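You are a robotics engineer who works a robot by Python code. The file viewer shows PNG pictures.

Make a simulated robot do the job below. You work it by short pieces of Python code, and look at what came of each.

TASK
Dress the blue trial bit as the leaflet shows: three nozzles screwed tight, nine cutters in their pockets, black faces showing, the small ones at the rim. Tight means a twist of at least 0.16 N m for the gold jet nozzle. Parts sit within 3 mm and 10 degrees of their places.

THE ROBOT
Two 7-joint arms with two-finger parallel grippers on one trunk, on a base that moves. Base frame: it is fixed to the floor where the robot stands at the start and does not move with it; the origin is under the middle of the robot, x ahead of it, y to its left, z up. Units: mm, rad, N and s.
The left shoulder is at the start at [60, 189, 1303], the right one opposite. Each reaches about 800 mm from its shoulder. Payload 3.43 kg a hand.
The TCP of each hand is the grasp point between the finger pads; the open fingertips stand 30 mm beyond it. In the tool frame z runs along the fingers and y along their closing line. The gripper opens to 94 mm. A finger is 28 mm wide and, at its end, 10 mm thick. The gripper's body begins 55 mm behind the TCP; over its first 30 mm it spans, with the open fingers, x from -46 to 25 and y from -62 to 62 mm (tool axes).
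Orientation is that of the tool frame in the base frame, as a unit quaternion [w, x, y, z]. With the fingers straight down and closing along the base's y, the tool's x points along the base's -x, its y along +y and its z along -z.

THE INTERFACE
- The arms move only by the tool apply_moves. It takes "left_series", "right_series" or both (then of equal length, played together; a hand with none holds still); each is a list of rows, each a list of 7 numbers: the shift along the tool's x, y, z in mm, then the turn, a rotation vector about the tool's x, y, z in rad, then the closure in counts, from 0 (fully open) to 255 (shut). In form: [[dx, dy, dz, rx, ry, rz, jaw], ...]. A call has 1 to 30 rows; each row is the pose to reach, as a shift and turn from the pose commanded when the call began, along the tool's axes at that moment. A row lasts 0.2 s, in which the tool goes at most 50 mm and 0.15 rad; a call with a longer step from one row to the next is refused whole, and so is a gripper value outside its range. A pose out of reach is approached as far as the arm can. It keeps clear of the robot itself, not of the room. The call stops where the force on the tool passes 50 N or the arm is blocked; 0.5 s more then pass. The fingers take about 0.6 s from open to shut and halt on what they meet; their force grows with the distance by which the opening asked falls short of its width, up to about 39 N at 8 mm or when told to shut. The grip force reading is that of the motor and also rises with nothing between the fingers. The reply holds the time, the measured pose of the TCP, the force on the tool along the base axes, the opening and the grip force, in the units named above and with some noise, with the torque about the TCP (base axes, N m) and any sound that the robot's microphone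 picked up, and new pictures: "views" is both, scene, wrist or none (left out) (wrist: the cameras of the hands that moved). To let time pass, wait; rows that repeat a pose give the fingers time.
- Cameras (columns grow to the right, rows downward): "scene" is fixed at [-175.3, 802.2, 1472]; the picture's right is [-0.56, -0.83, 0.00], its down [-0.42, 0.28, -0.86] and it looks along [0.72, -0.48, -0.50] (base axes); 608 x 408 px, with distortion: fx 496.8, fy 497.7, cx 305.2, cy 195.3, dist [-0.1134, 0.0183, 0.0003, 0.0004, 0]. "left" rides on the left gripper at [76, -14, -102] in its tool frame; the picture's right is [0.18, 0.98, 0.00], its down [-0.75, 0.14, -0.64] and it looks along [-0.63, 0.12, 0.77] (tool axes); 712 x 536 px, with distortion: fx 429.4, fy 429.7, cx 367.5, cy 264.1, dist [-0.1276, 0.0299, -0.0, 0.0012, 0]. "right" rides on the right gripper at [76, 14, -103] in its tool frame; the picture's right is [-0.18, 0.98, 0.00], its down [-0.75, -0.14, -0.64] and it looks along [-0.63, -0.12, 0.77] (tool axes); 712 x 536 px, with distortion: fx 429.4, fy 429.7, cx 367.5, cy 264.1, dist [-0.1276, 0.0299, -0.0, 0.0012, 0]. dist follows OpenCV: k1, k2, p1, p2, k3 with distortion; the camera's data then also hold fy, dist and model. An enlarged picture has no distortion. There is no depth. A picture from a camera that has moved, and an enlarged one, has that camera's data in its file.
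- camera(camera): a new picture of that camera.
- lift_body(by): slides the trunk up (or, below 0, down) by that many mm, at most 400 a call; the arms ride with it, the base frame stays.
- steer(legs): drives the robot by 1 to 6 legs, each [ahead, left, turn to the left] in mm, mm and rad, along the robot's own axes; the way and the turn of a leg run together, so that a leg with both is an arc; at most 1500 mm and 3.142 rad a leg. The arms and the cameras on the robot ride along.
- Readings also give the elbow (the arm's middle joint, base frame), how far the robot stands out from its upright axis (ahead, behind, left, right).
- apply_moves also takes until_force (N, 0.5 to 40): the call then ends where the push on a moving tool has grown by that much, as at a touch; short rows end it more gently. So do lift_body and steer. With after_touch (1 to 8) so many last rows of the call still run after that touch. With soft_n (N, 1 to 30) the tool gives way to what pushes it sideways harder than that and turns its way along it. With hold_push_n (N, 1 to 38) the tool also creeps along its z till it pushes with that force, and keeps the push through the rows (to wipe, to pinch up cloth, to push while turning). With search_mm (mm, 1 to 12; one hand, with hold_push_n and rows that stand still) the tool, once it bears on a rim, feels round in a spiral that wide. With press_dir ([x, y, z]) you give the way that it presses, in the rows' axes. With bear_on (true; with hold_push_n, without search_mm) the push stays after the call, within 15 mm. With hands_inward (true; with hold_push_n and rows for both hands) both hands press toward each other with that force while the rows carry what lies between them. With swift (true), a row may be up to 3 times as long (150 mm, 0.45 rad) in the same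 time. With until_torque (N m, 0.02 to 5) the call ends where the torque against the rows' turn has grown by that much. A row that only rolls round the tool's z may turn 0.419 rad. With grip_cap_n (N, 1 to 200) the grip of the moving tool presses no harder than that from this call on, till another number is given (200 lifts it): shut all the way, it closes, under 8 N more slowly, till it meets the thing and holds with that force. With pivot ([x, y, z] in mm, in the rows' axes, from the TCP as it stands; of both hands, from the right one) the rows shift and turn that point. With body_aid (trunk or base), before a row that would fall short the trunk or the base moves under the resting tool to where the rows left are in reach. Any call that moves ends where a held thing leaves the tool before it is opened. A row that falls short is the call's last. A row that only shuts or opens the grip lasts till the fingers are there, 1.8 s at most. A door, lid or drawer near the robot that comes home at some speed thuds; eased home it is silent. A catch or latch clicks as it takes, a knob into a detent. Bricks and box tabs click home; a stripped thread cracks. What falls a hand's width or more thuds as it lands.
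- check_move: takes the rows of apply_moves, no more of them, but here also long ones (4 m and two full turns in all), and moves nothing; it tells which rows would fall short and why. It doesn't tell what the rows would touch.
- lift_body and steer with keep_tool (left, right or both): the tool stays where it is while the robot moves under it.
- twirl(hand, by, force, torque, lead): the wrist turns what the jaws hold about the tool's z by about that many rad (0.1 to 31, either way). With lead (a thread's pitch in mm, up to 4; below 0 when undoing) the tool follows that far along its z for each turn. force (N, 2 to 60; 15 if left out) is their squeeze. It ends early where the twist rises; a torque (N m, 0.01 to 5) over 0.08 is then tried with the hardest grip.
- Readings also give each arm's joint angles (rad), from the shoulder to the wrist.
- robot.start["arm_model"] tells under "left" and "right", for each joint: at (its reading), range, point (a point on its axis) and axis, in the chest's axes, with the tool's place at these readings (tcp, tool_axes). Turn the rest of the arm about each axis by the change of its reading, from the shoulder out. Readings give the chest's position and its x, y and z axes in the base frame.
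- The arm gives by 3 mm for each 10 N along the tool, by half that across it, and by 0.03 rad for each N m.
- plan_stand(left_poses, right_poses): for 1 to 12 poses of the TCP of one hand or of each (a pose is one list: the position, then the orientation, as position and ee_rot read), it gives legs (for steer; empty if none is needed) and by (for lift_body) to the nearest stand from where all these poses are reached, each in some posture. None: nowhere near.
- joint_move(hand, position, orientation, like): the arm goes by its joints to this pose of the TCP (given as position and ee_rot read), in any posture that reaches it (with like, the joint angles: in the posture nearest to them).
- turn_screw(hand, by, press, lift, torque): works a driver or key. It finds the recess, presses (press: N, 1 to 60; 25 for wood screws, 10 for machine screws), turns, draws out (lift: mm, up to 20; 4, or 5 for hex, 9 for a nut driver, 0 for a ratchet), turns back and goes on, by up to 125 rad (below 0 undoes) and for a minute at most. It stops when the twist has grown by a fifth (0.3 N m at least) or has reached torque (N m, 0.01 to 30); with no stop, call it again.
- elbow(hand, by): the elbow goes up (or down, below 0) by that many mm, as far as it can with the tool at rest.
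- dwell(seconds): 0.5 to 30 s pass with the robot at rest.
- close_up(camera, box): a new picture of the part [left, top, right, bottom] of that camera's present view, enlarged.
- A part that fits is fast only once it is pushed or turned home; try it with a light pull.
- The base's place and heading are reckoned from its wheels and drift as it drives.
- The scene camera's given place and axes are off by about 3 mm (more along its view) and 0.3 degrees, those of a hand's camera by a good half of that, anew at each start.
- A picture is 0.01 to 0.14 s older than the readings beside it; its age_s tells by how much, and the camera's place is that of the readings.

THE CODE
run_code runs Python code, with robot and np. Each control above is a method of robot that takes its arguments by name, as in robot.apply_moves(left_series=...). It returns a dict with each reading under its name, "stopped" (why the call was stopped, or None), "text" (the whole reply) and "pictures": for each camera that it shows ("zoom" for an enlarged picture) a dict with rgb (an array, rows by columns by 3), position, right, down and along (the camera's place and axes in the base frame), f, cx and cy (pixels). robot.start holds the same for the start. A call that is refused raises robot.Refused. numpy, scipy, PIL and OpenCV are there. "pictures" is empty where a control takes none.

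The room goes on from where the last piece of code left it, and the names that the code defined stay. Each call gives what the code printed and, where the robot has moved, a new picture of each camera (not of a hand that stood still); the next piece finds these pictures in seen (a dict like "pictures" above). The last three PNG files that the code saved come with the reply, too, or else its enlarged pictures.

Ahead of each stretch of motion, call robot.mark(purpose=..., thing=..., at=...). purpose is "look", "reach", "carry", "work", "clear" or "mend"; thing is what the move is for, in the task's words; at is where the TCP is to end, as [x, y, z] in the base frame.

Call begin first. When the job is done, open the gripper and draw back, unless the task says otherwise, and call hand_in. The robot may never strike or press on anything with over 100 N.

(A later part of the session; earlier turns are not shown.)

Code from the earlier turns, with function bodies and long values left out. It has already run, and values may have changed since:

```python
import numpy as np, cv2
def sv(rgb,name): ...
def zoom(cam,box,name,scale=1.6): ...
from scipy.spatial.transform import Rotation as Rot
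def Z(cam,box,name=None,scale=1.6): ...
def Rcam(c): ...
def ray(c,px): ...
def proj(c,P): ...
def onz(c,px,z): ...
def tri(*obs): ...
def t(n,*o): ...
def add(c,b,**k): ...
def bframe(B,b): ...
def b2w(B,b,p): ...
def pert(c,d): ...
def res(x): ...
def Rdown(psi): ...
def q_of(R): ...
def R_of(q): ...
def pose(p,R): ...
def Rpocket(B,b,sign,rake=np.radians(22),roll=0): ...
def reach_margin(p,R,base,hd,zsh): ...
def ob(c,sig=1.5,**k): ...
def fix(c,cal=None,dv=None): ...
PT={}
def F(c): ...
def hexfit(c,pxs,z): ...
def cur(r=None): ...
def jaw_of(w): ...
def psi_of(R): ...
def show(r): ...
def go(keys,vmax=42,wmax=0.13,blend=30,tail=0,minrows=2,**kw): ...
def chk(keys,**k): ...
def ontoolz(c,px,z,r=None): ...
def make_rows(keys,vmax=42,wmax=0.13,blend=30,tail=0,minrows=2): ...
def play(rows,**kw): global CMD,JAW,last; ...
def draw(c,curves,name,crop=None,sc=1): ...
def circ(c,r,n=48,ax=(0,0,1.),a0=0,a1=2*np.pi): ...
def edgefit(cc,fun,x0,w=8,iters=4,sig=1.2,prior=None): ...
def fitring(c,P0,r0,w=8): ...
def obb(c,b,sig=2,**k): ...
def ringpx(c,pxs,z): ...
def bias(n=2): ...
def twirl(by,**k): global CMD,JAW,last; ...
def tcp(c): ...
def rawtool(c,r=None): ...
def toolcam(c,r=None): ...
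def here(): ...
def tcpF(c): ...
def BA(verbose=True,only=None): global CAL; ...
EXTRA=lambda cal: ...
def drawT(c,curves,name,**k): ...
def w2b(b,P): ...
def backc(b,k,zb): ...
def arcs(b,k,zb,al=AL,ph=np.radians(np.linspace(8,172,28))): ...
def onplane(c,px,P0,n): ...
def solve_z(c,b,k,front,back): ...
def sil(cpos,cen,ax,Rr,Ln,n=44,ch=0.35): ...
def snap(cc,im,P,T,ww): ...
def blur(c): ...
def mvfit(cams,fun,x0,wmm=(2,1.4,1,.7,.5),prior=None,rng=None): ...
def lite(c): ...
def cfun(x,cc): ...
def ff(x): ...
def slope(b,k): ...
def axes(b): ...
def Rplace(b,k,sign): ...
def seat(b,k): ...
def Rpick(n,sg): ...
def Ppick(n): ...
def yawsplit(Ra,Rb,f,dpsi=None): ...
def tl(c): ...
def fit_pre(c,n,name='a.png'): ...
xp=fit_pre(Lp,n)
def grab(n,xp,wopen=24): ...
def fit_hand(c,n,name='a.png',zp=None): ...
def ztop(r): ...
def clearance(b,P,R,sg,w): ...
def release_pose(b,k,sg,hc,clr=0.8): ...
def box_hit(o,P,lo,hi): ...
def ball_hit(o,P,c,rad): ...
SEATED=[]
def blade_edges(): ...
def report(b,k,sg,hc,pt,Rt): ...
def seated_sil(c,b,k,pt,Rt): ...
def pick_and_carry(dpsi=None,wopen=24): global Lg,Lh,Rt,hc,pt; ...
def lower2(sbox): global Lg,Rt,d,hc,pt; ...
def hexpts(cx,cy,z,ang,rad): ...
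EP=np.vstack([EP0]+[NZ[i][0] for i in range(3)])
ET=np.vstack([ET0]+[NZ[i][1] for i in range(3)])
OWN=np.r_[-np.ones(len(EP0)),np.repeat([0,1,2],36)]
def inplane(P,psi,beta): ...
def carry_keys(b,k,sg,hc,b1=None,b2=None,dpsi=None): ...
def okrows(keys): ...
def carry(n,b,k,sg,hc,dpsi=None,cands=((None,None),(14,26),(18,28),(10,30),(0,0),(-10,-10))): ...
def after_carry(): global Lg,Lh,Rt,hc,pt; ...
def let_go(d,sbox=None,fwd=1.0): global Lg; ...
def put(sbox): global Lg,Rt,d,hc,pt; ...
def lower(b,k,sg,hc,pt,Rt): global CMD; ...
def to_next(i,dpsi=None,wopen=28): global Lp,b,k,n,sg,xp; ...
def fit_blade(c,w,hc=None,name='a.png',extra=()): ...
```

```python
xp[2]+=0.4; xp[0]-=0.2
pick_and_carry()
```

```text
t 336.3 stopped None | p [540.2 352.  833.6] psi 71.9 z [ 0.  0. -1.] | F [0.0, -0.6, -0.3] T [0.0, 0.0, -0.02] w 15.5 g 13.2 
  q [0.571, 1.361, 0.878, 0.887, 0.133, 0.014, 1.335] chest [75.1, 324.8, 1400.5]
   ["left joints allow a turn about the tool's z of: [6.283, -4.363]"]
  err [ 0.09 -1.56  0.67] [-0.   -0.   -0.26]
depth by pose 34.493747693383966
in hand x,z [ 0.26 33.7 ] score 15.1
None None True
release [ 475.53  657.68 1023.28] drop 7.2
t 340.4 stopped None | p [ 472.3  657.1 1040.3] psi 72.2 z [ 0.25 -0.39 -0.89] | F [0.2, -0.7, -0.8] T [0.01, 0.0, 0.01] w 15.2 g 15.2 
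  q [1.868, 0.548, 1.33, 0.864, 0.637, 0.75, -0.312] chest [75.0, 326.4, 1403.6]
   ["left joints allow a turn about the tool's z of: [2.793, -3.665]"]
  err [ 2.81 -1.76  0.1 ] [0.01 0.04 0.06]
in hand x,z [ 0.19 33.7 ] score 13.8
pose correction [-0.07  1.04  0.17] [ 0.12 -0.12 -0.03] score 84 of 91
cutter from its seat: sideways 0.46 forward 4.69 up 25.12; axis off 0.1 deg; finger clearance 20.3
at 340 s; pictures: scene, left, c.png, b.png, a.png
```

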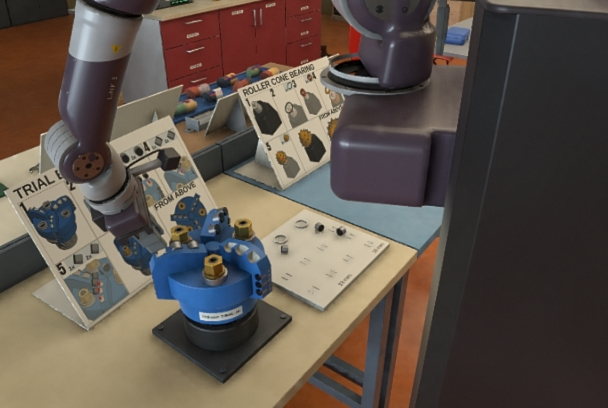

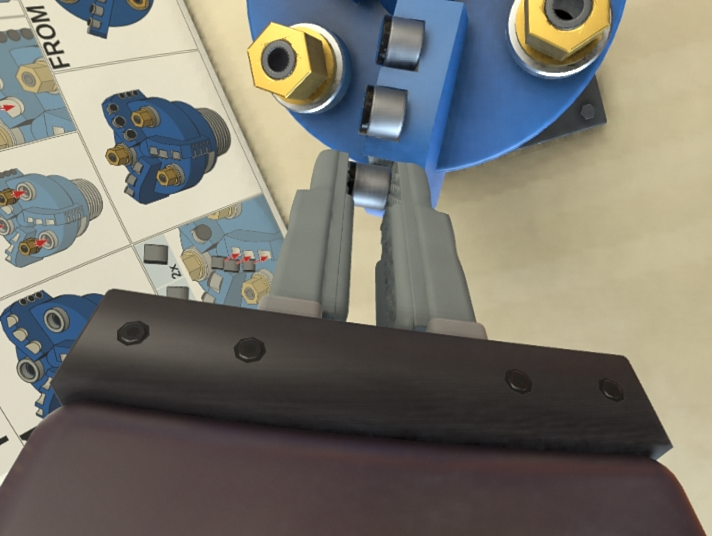

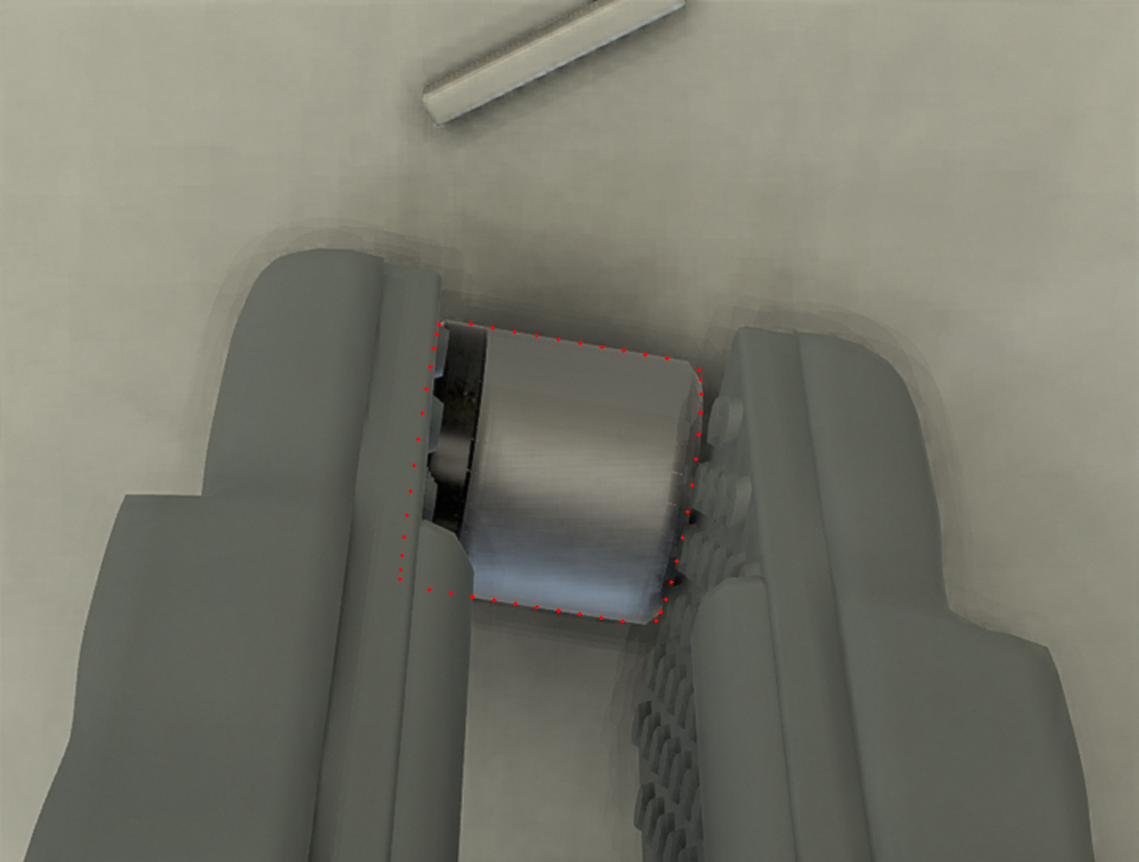

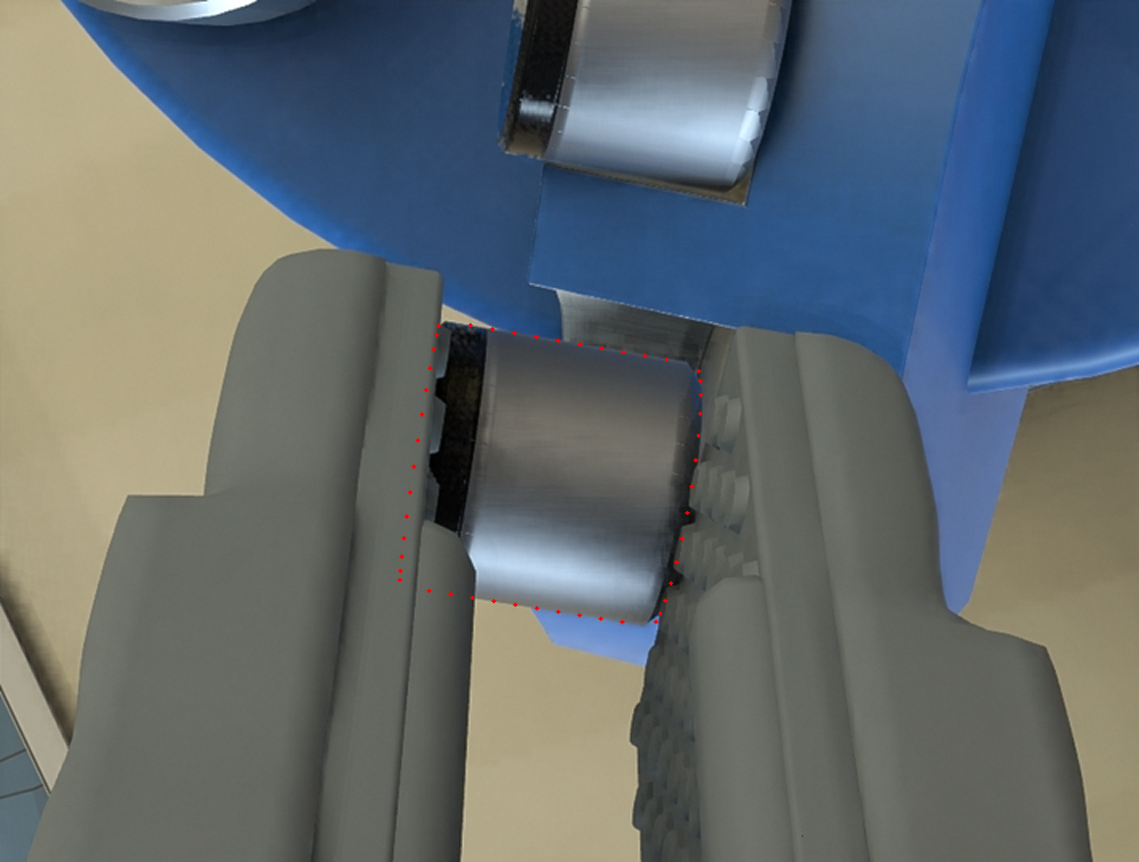

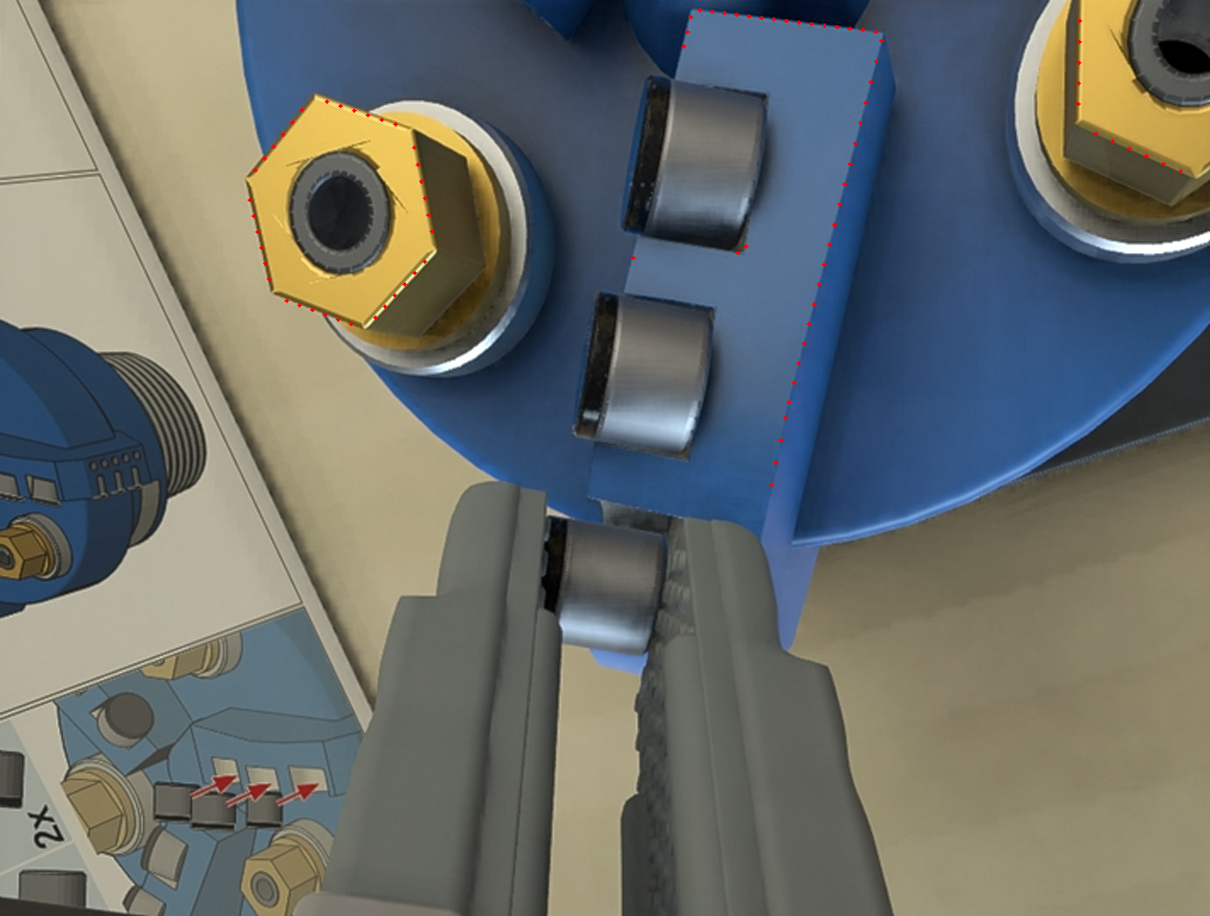

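```python
GAP=1.9
put([130,225,210,285]); GAP=1.5
```

```text
t 342.0 stopped None | p [ 474.2  656.1 1021.7] psi 72.0 z [ 0.26 -0.39 -0.88] | F [0.7, -0.6, 2.0] T [-0.04, 0.03, 0.02] w 15.1 g 14.9 
  q [1.864, 0.635, 1.309, 0.812, 0.651, 0.747, -0.326] chest [74.7, 326.1, 1403.7]
   ["left joints allow a turn about the tool's z of: [2.793, -3.665]"]
  err [-1.71 -1.43 -1.64] [-0.41 -0.17 -0.05]
pose correction [-0.75  0.44 -0.42] [ 0.02 -0.01 -0.01] score 56 of 67
cutter from its seat: sideways -0.24 forward 0.61 up 7.42; axis off 0.4 deg; finger clearance 1.0
in hand x,z [ 0.61 33.1 ] score 12.2
t 343.1 stopped None | p [ 473.7  656.  1021.7] psi 72.0 z [ 0.25 -0.4  -0.88] | F [-1.7, -0.8, 0.6] T [0.03, 0.05, -0.02] w 20.4 g 0.3 
  q [1.862, 0.635, 1.307, 0.815, 0.648, 0.747, -0.321] chest [74.5, 326.6, 1403.6]
   ["left joints allow a turn about the tool's z of: [2.793, -3.665]"]
  err [-2.01 -1.57 -2.21] [-0.55  0.   -0.1 ]
pose correction [-0.07  0.34  0.24] [-0.03 -0.13 -0.17] score 62 of 68
at 343 s; pictures: scene, left, a.png, b.png, c.png
```

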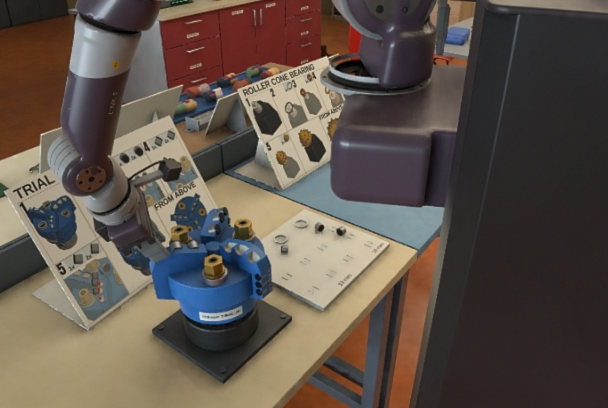

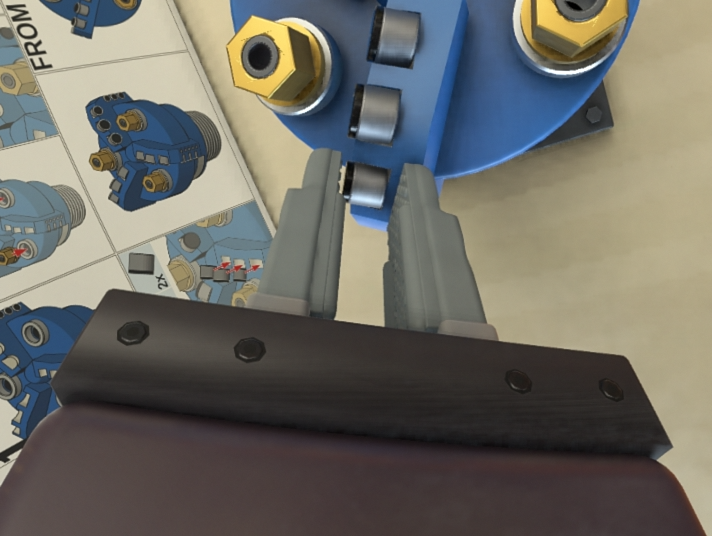

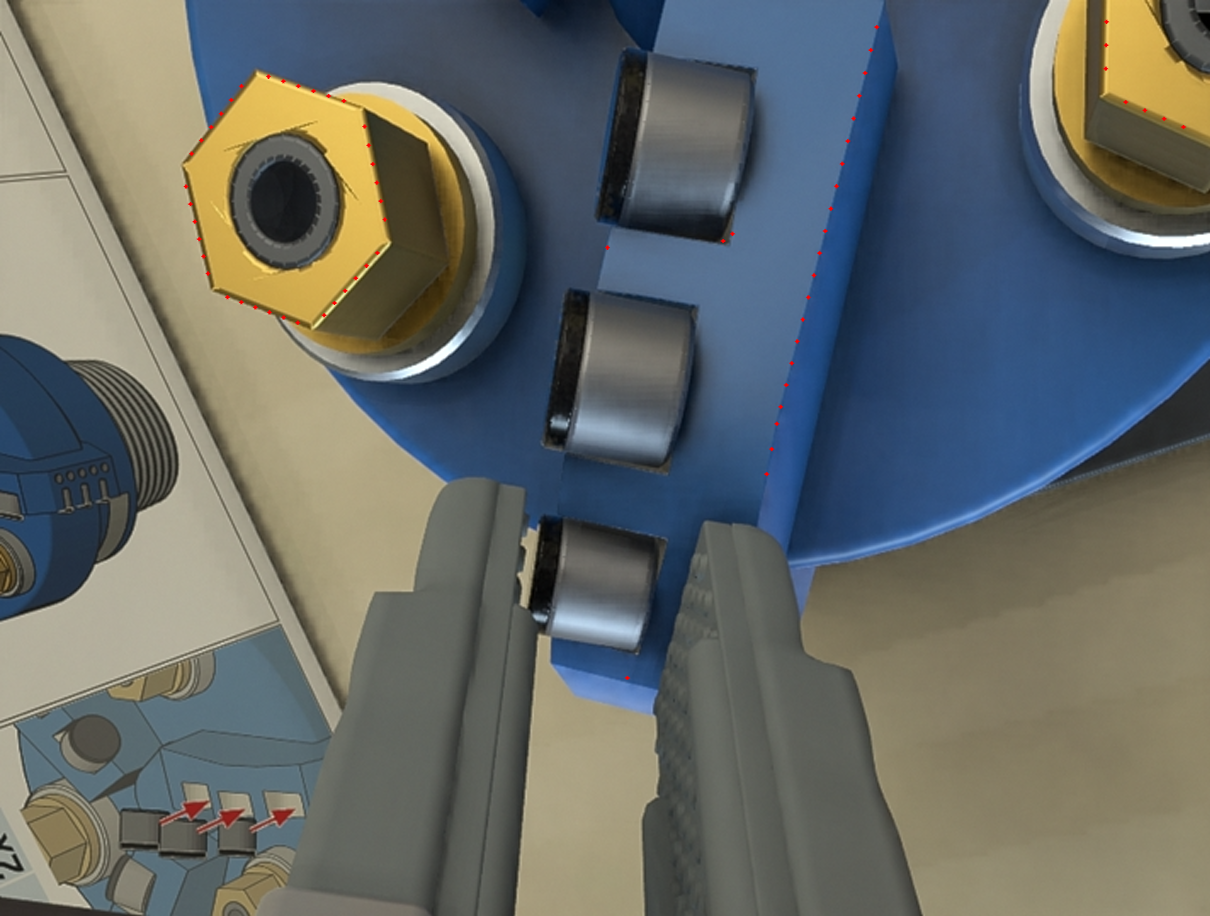

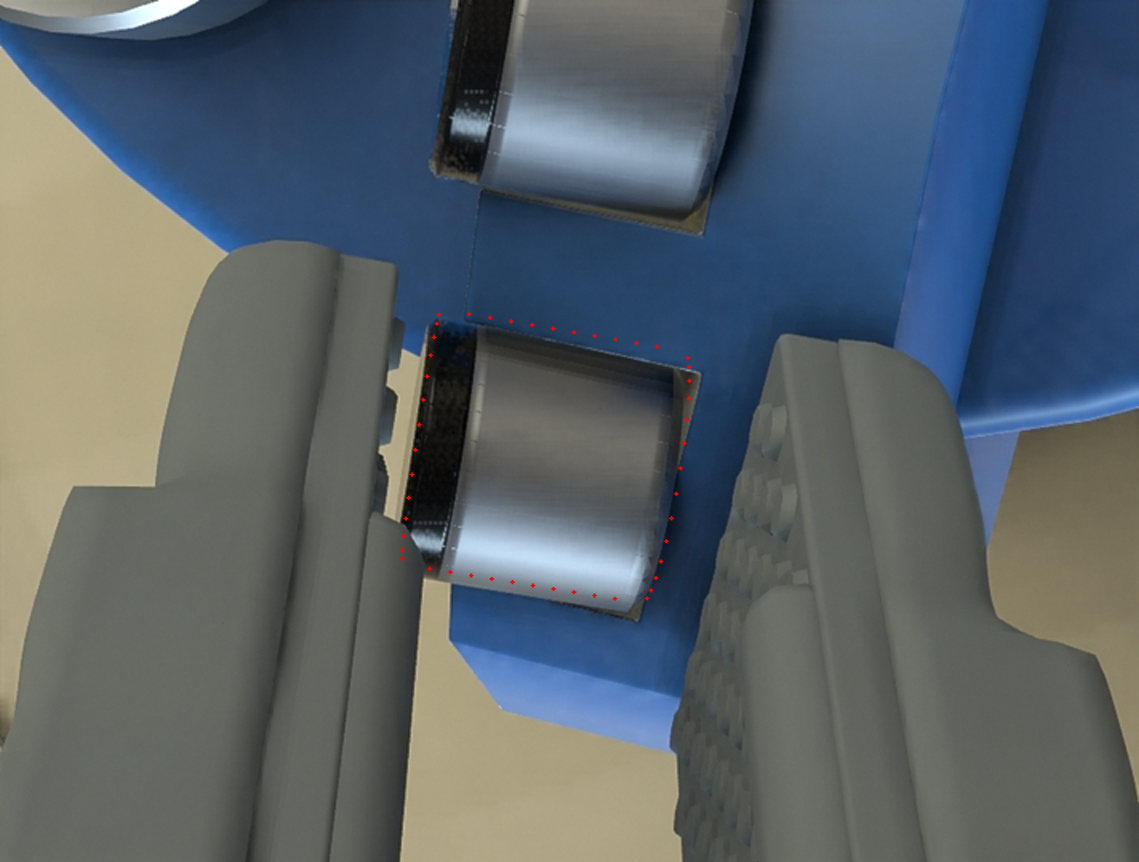

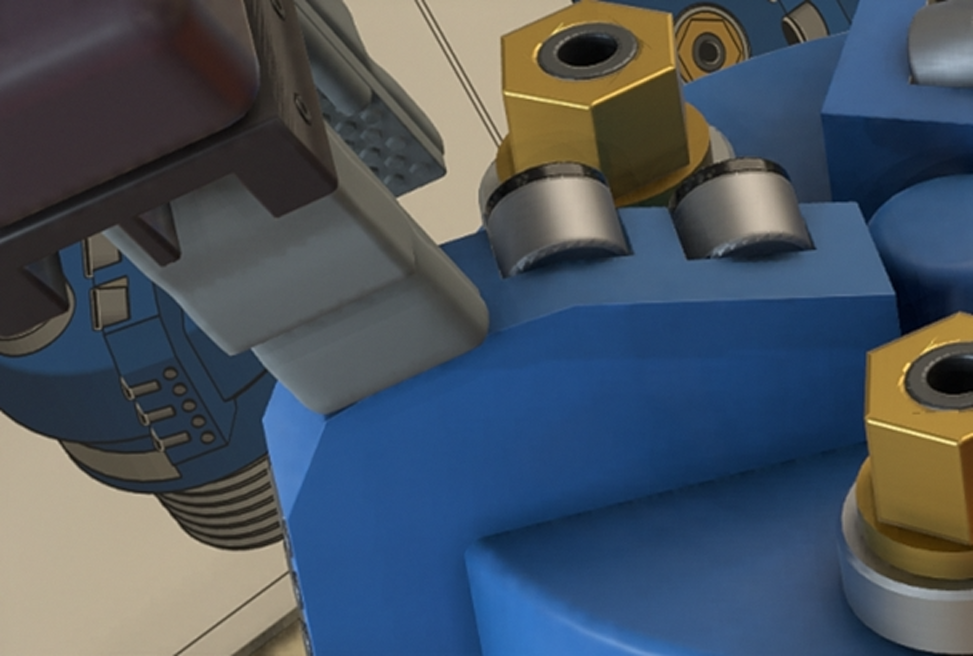

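```python
CMD=list(here()); DEP=6.0
to_next(6)
Sg=Z('scene',[145,205,245,275],'c.png',1.6)
```

```text
10 17 left hand would fall short: row 14, 15, 16, 17 (row 14: joint 5 at its end (1 is at the shoulder); short by 34.0 mm and 0.035 rad; another posture of the arm reaches the last pose; with body_aid the robot looks for a place from which the rows are in reach)
18 17 left hand would fall short: row 9, 10, 14, 15, 16, 17 (row 9: joint 3, 5 at its end (1 is at the shoulder); short by 20.0 mm and 0.035 rad; another posture of the arm reaches the last pose; with body_aid the robot looks for a place from which the rows are in reach)
0 17 every row is in reach
t 348.1 stopped None | p [620.2 222.7 857.1] psi 96.0 z [ 0.  0. -1.] | F [0.9, -0.4, 0.6] T [0.01, 0.03, 0.01] w 28.0 g 0.0 
  q [0.305, 1.531, 0.613, 0.567, 0.0, 0.429, 2.152] chest [75.7, 324.1, 1404.0]
   ["left joints allow a turn about the tool's z of: [5.061, -0.698]"]
  err [-1.8  -3.03  0.34] [ 0.09 -0.08 -0.27]
predicted [-2.26 -0.26 57.12] fitted [-2.05  1.02 56.56] turn 0.9 L 14.10 score 43
at 348 s; pictures: scene, left, a.png, c.png
```

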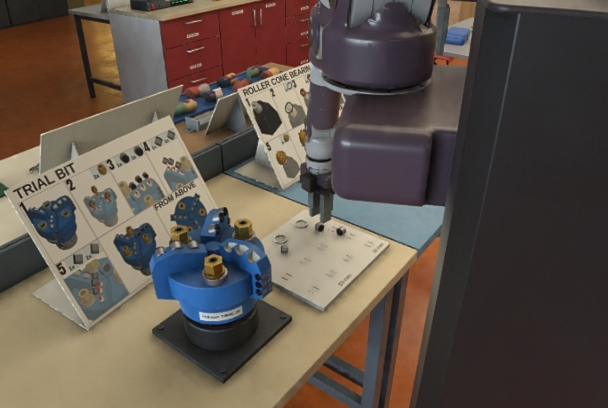

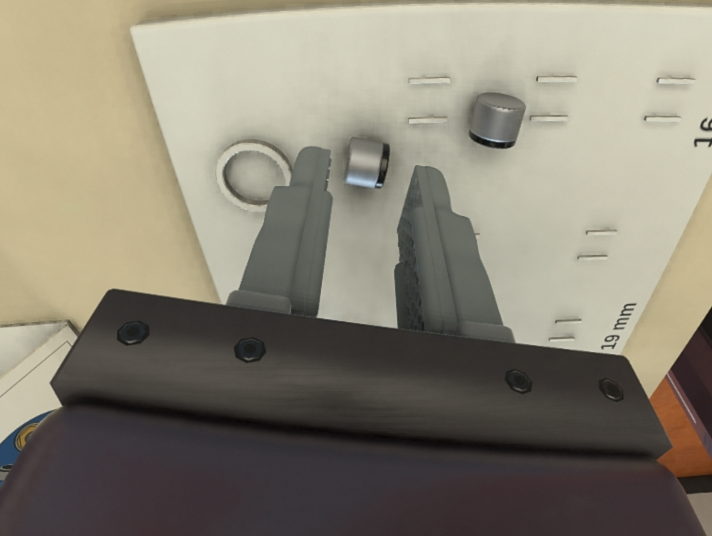

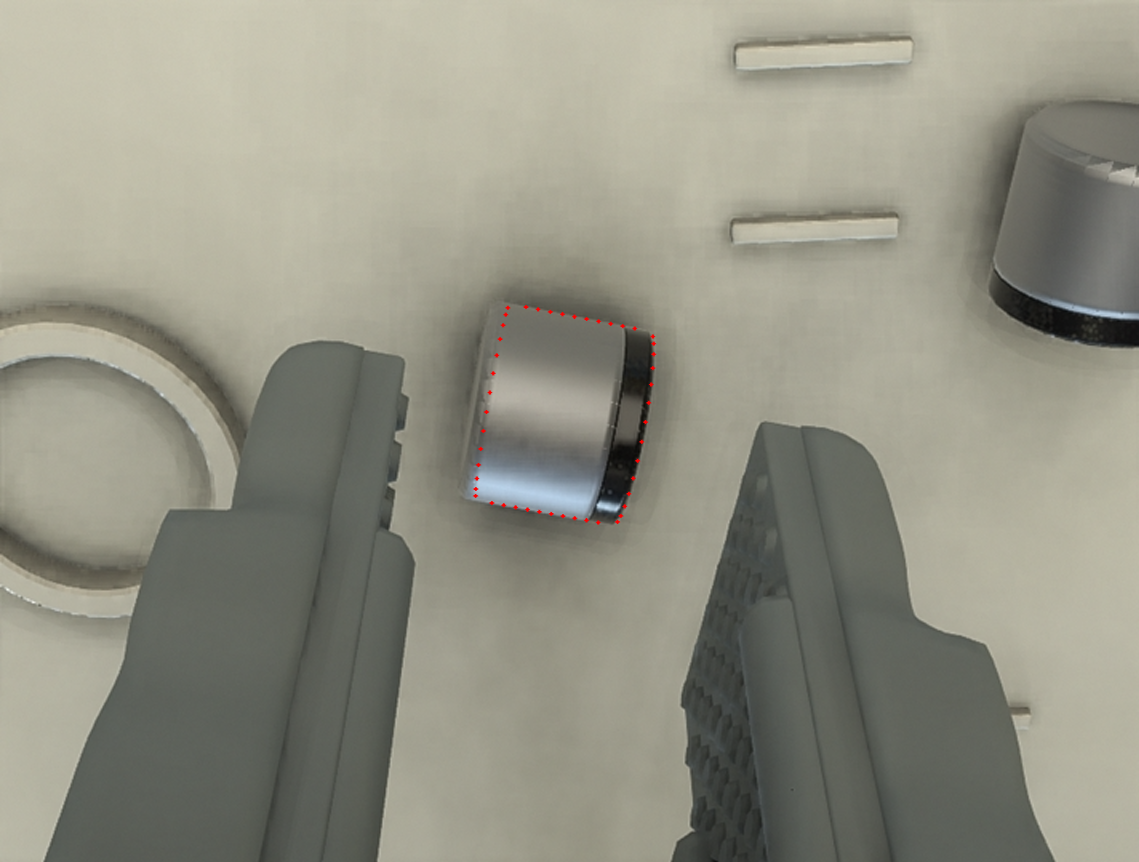

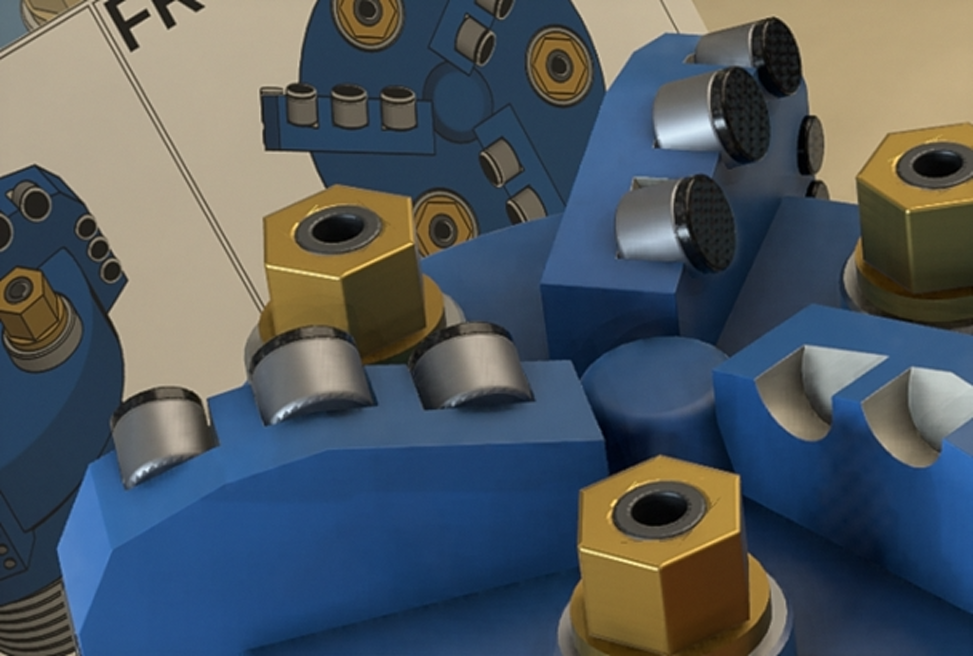

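```python
xp[1]-=0.8; xp[2]+=0.2
pick_and_carry()
```

```text
t 350.2 stopped None | p [621.2 225.2 833.8] psi 95.1 z [ 0.01  0.   -1.  ] | F [0.6, 0.8, 0.6] T [0.02, -0.02, -0.01] w 15.6 g 13.0 
  q [0.311, 1.656, 0.539, 0.497, -0.009, 0.443, 2.143] chest [75.6, 324.1, 1404.0]
   ["left joints allow a turn about the tool's z of: [5.061, -0.873]"]
  err [-0.36 -2.55 -0.63] [ 0.18 -0.32 -0.22]
depth by pose 34.25842506751064
in hand x,z [ 1.51 33.28] score 15.0
None None True
release [ 453.23  533.4  1022.13] drop 7.7
t 353.7 stopped None | p [ 455.8  526.  1038.1] psi 23.8 z [-0.33  0.24 -0.91] | F [-0.5, 0.8, 0.7] T [-0.02, -0.01, -0.03] w 15.6 g 13.3 
  q [1.004, 0.506, 1.141, 1.452, -0.789, 0.447, 0.937] chest [74.4, 324.5, 1403.4]
   ["left joints allow a turn about the tool's z of: [4.538, -2.269]"]
  err [ 0.57 -1.58 -0.95] [ 0.38 -0.04 -0.03]
in hand x,z [ 1.35 33.2 ] score 14.4
pose correction [ 0.16 -0.78  0.65] [ 0.17  0.16 -0.14] score 151 of 178
cutter from its seat: sideways -1.33 forward 0.41 up 26.58; axis off 0.4 deg; finger clearance 21.5
at 354 s; pictures: scene, left, c.png, b.png, a.png
```

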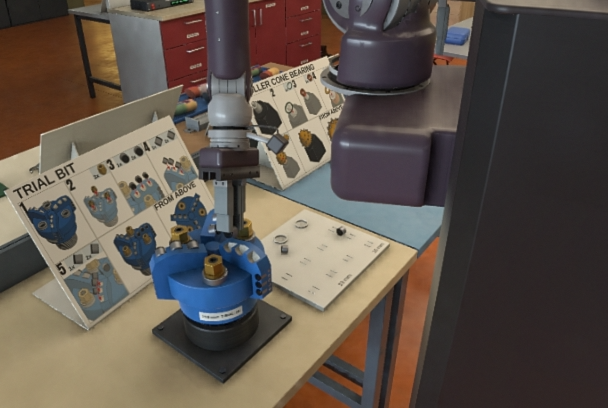

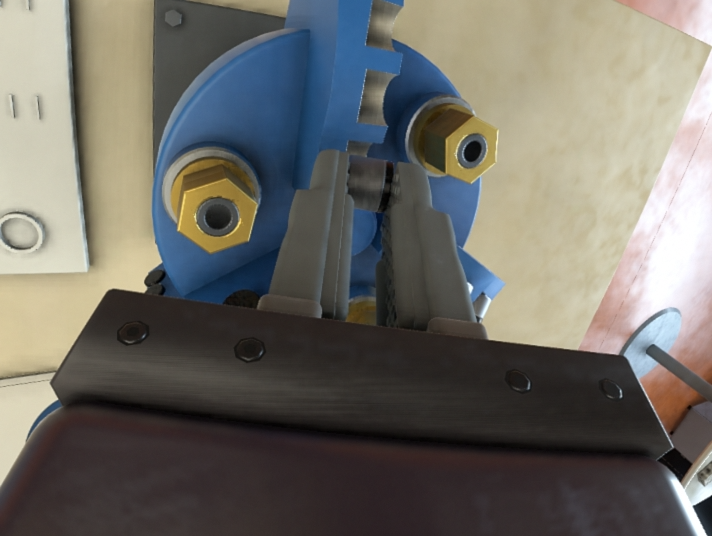

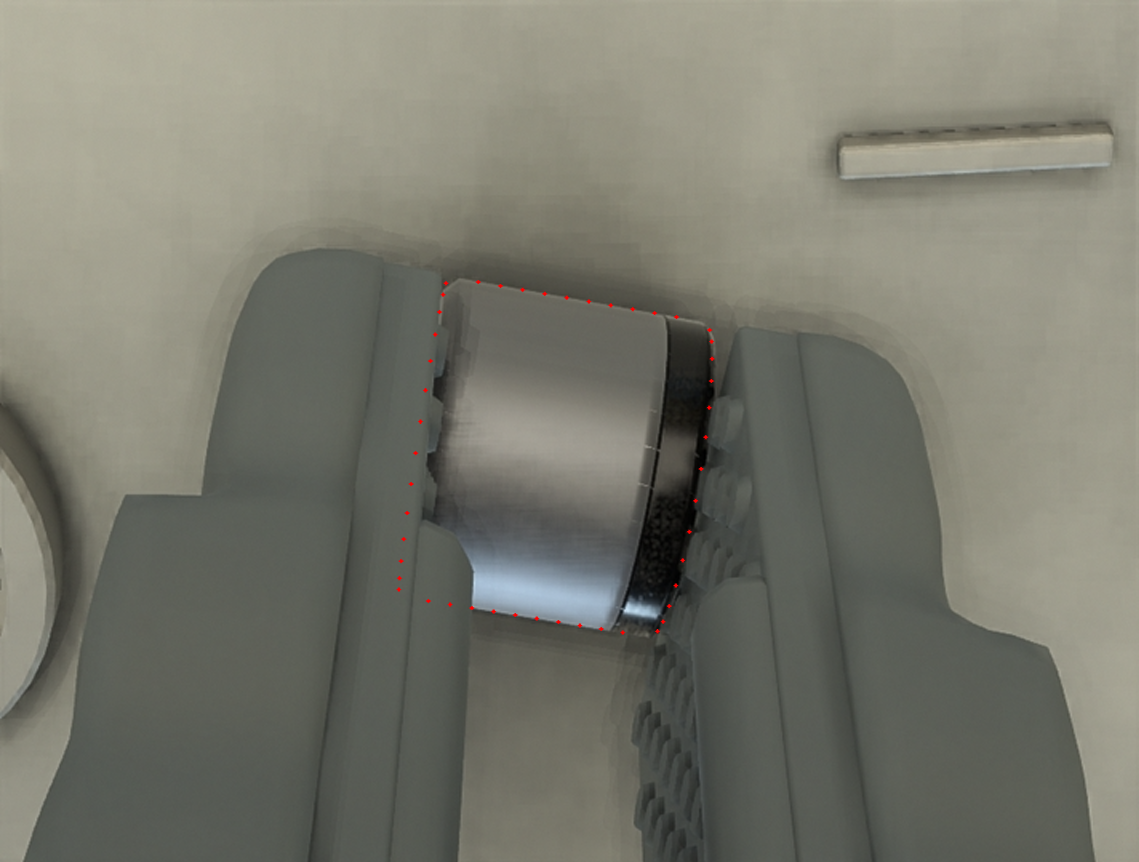

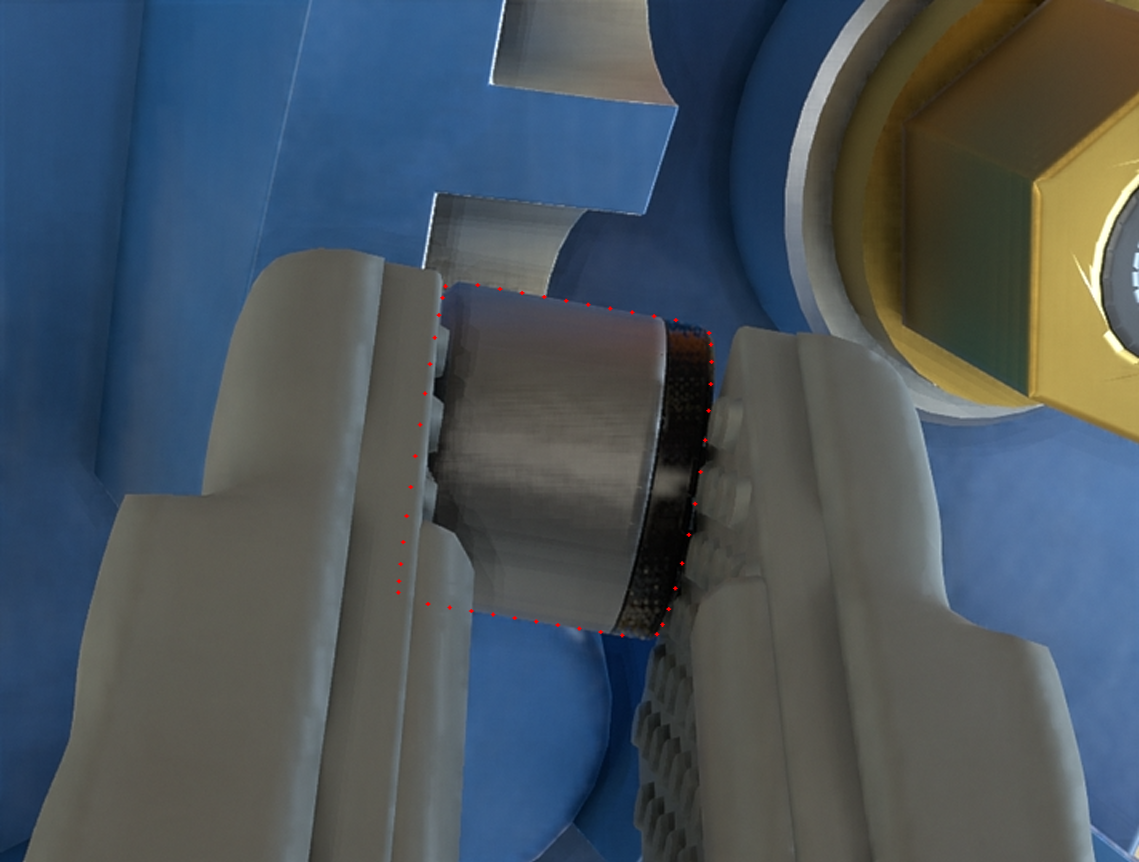

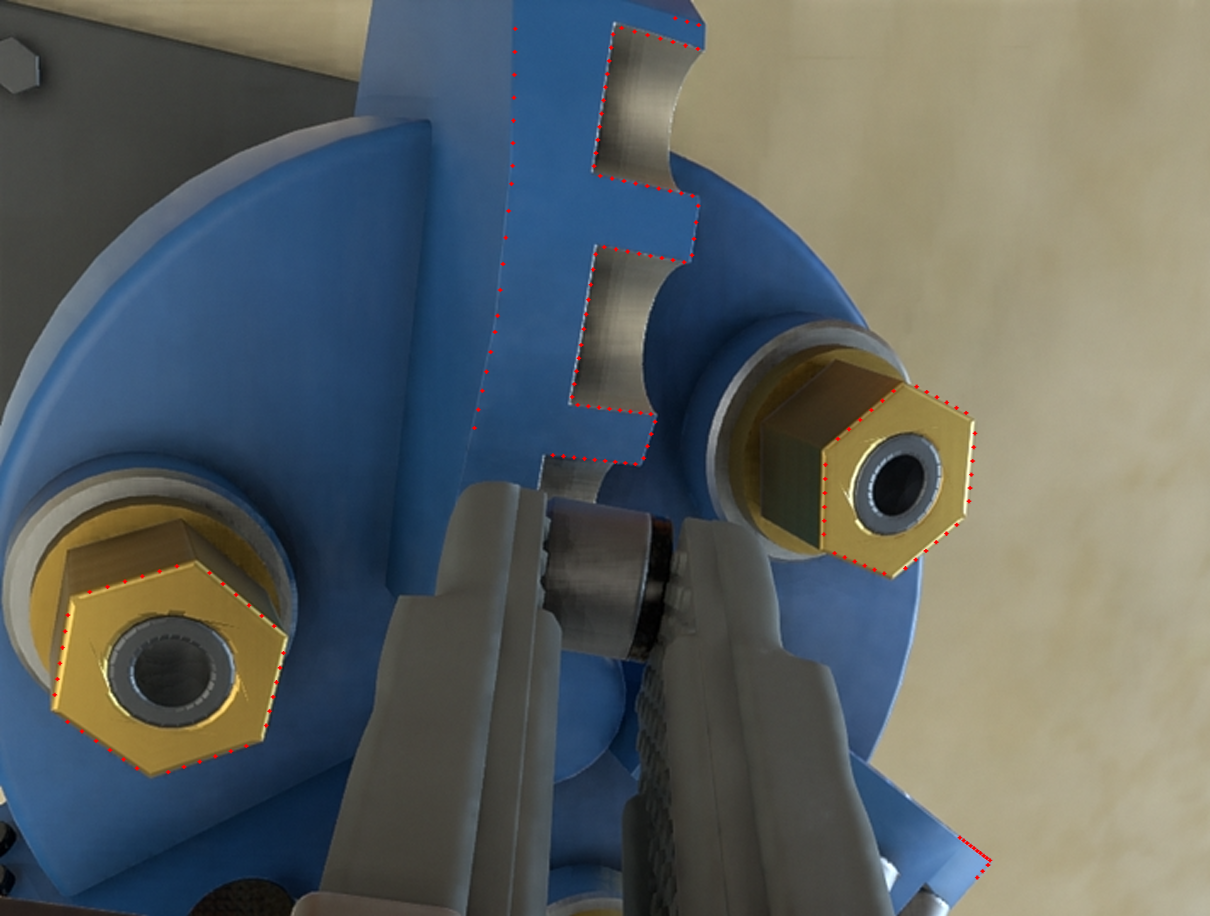

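```python
put([205,215,285,275])
```

```text
t 355.2 stopped None | p [ 451.6  533.  1020.9] psi 23.6 z [-0.33  0.23 -0.92] | F [2.1, 1.1, -0.1] T [0.03, -0.04, -0.02] w 15.6 g 13.9 
  q [1.04, 0.553, 1.168, 1.398, -0.834, 0.424, 0.948] chest [74.9, 325.4, 1403.5]
   ["left joints allow a turn about the tool's z of: [4.538, -2.269]"]
  err [-1.46 -0.35 -1.2 ] [-0.47 -0.45  0.05]
pose correction [-0.25 -0.27  0.76] [ 0.18  0.15 -0.18] score 108 of 139
cutter from its seat: sideways 0.42 forward 1.78 up 8.11; axis off 0.3 deg; finger clearance 1.8
in hand x,z [ 1.45 33.04] score 11.0
t 356.2 stopped None | p [ 449.2  532.9 1022.2] psi 23.6 z [-0.33  0.23 -0.92] | F [0.1, -0.4, -0.2] T [0.02, 0.02, 0.02] w 19.7 g 0.1 
  q [1.04, 0.553, 1.168, 1.4, -0.834, 0.424, 0.946] chest [74.5, 325.2, 1403.4]
   ["left joints allow a turn about the tool's z of: [4.538, -2.269]"]
  err [-3.92 -0.26 -0.46] [-0.64 -0.23 -0.01]
pose correction [0.07 0.38 1.46] [ 0.18  0.15 -0.19] score 102 of 139
at 356 s; pictures: scene, left, a.png, b.png, c.png
```

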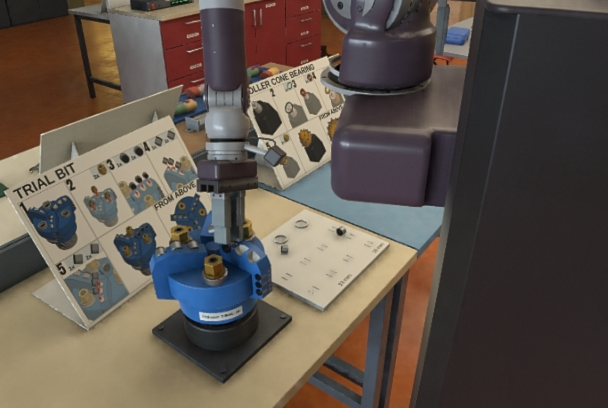

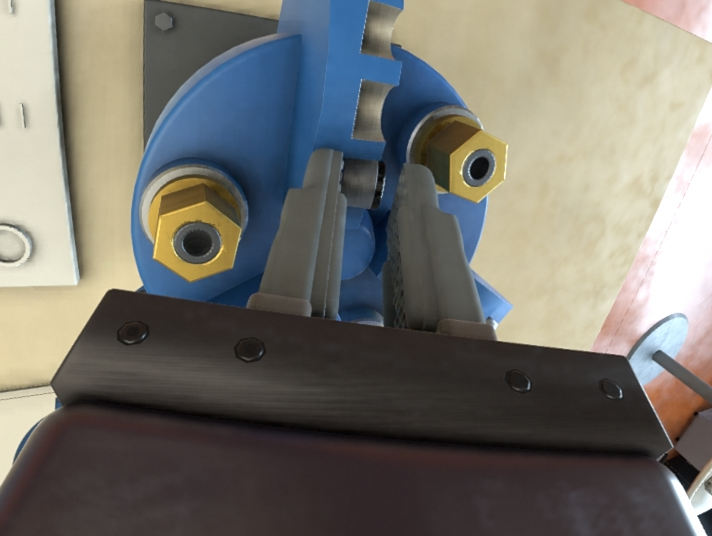

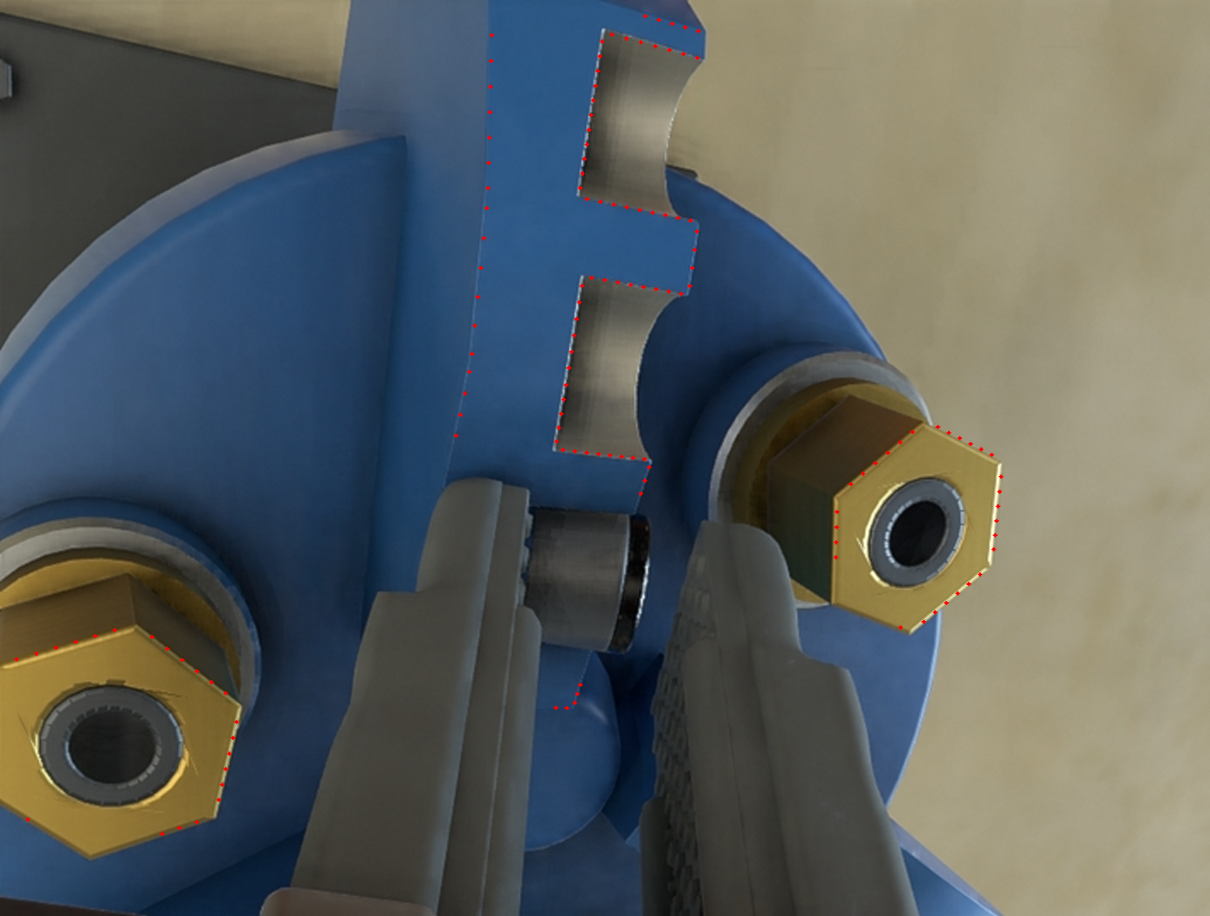

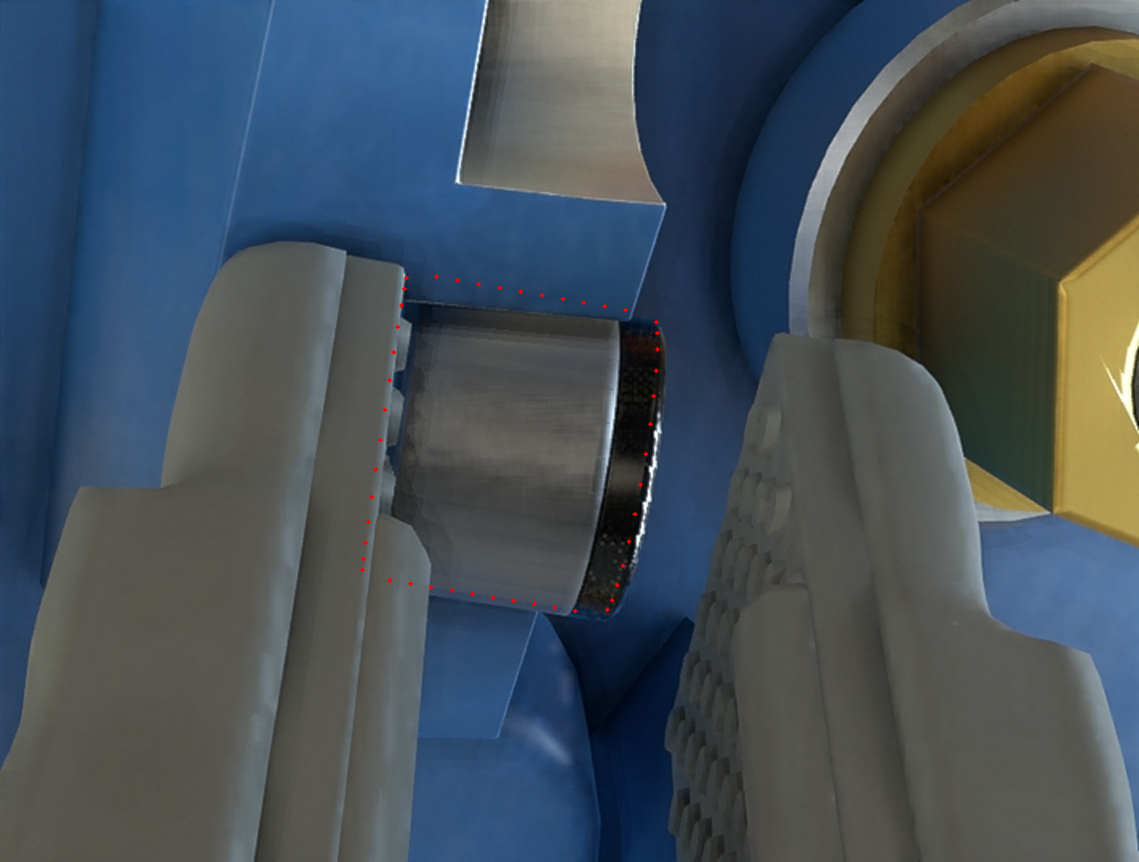

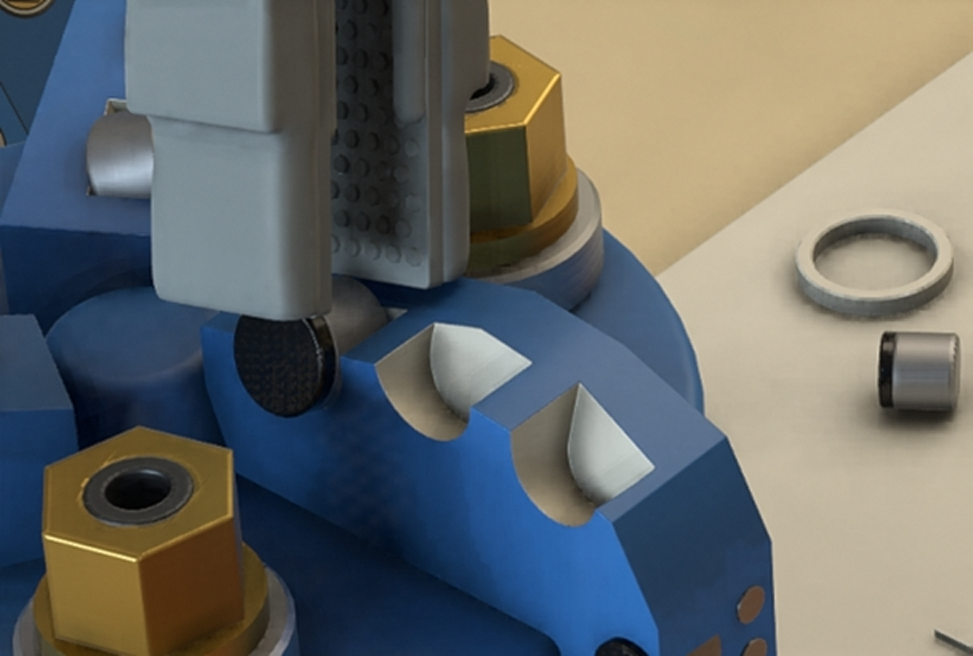

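```python
CMD=list(here()); DEP=5.8
to_next(7)
Sg=Z('scene',[205,215,285,275],'c.png',1.6)
```

```text
10 15 left hand would fall short: row 12, 13, 14, 15 (row 12: the arm can't take that pose from this posture; short by 28.0 mm and 0.017 rad; another posture of the arm reaches the last pose; with body_aid the robot looks for a place from which the rows are in reach)
18 16 left hand would fall short: row 7, 8, 13 (row 7: joint 3, 7 at its end (1 is at the shoulder); short by 22.0 mm and 0.122 rad; another posture of the arm reaches the last pose; with body_aid the robot looks for a place from which the rows are in reach)
0 14 every row is in reach
t 359.7 stopped None | p [578.1 193.4 856.2] psi 13.0 z [-0.  0. -1.] | F [0.1, 0.1, 1.1] T [0.01, 0.03, 0.01] w 27.7 g 0.0 
  q [0.192, 1.799, -0.168, 1.318, 0.01, 0.194, 0.808] chest [75.5, 323.3, 1402.4]
   ["left joints allow a turn about the tool's z of: [3.84, -2.094]"]
  err [-0.6   0.45 -0.76] [0.1  0.13 0.13]
predicted [ 1.27 -2.07 56.58] fitted [ 0.09 -1.74 56.28] turn 0.8 L 15.50 score 45
at 360 s; pictures: scene, left, a.png, c.png
```

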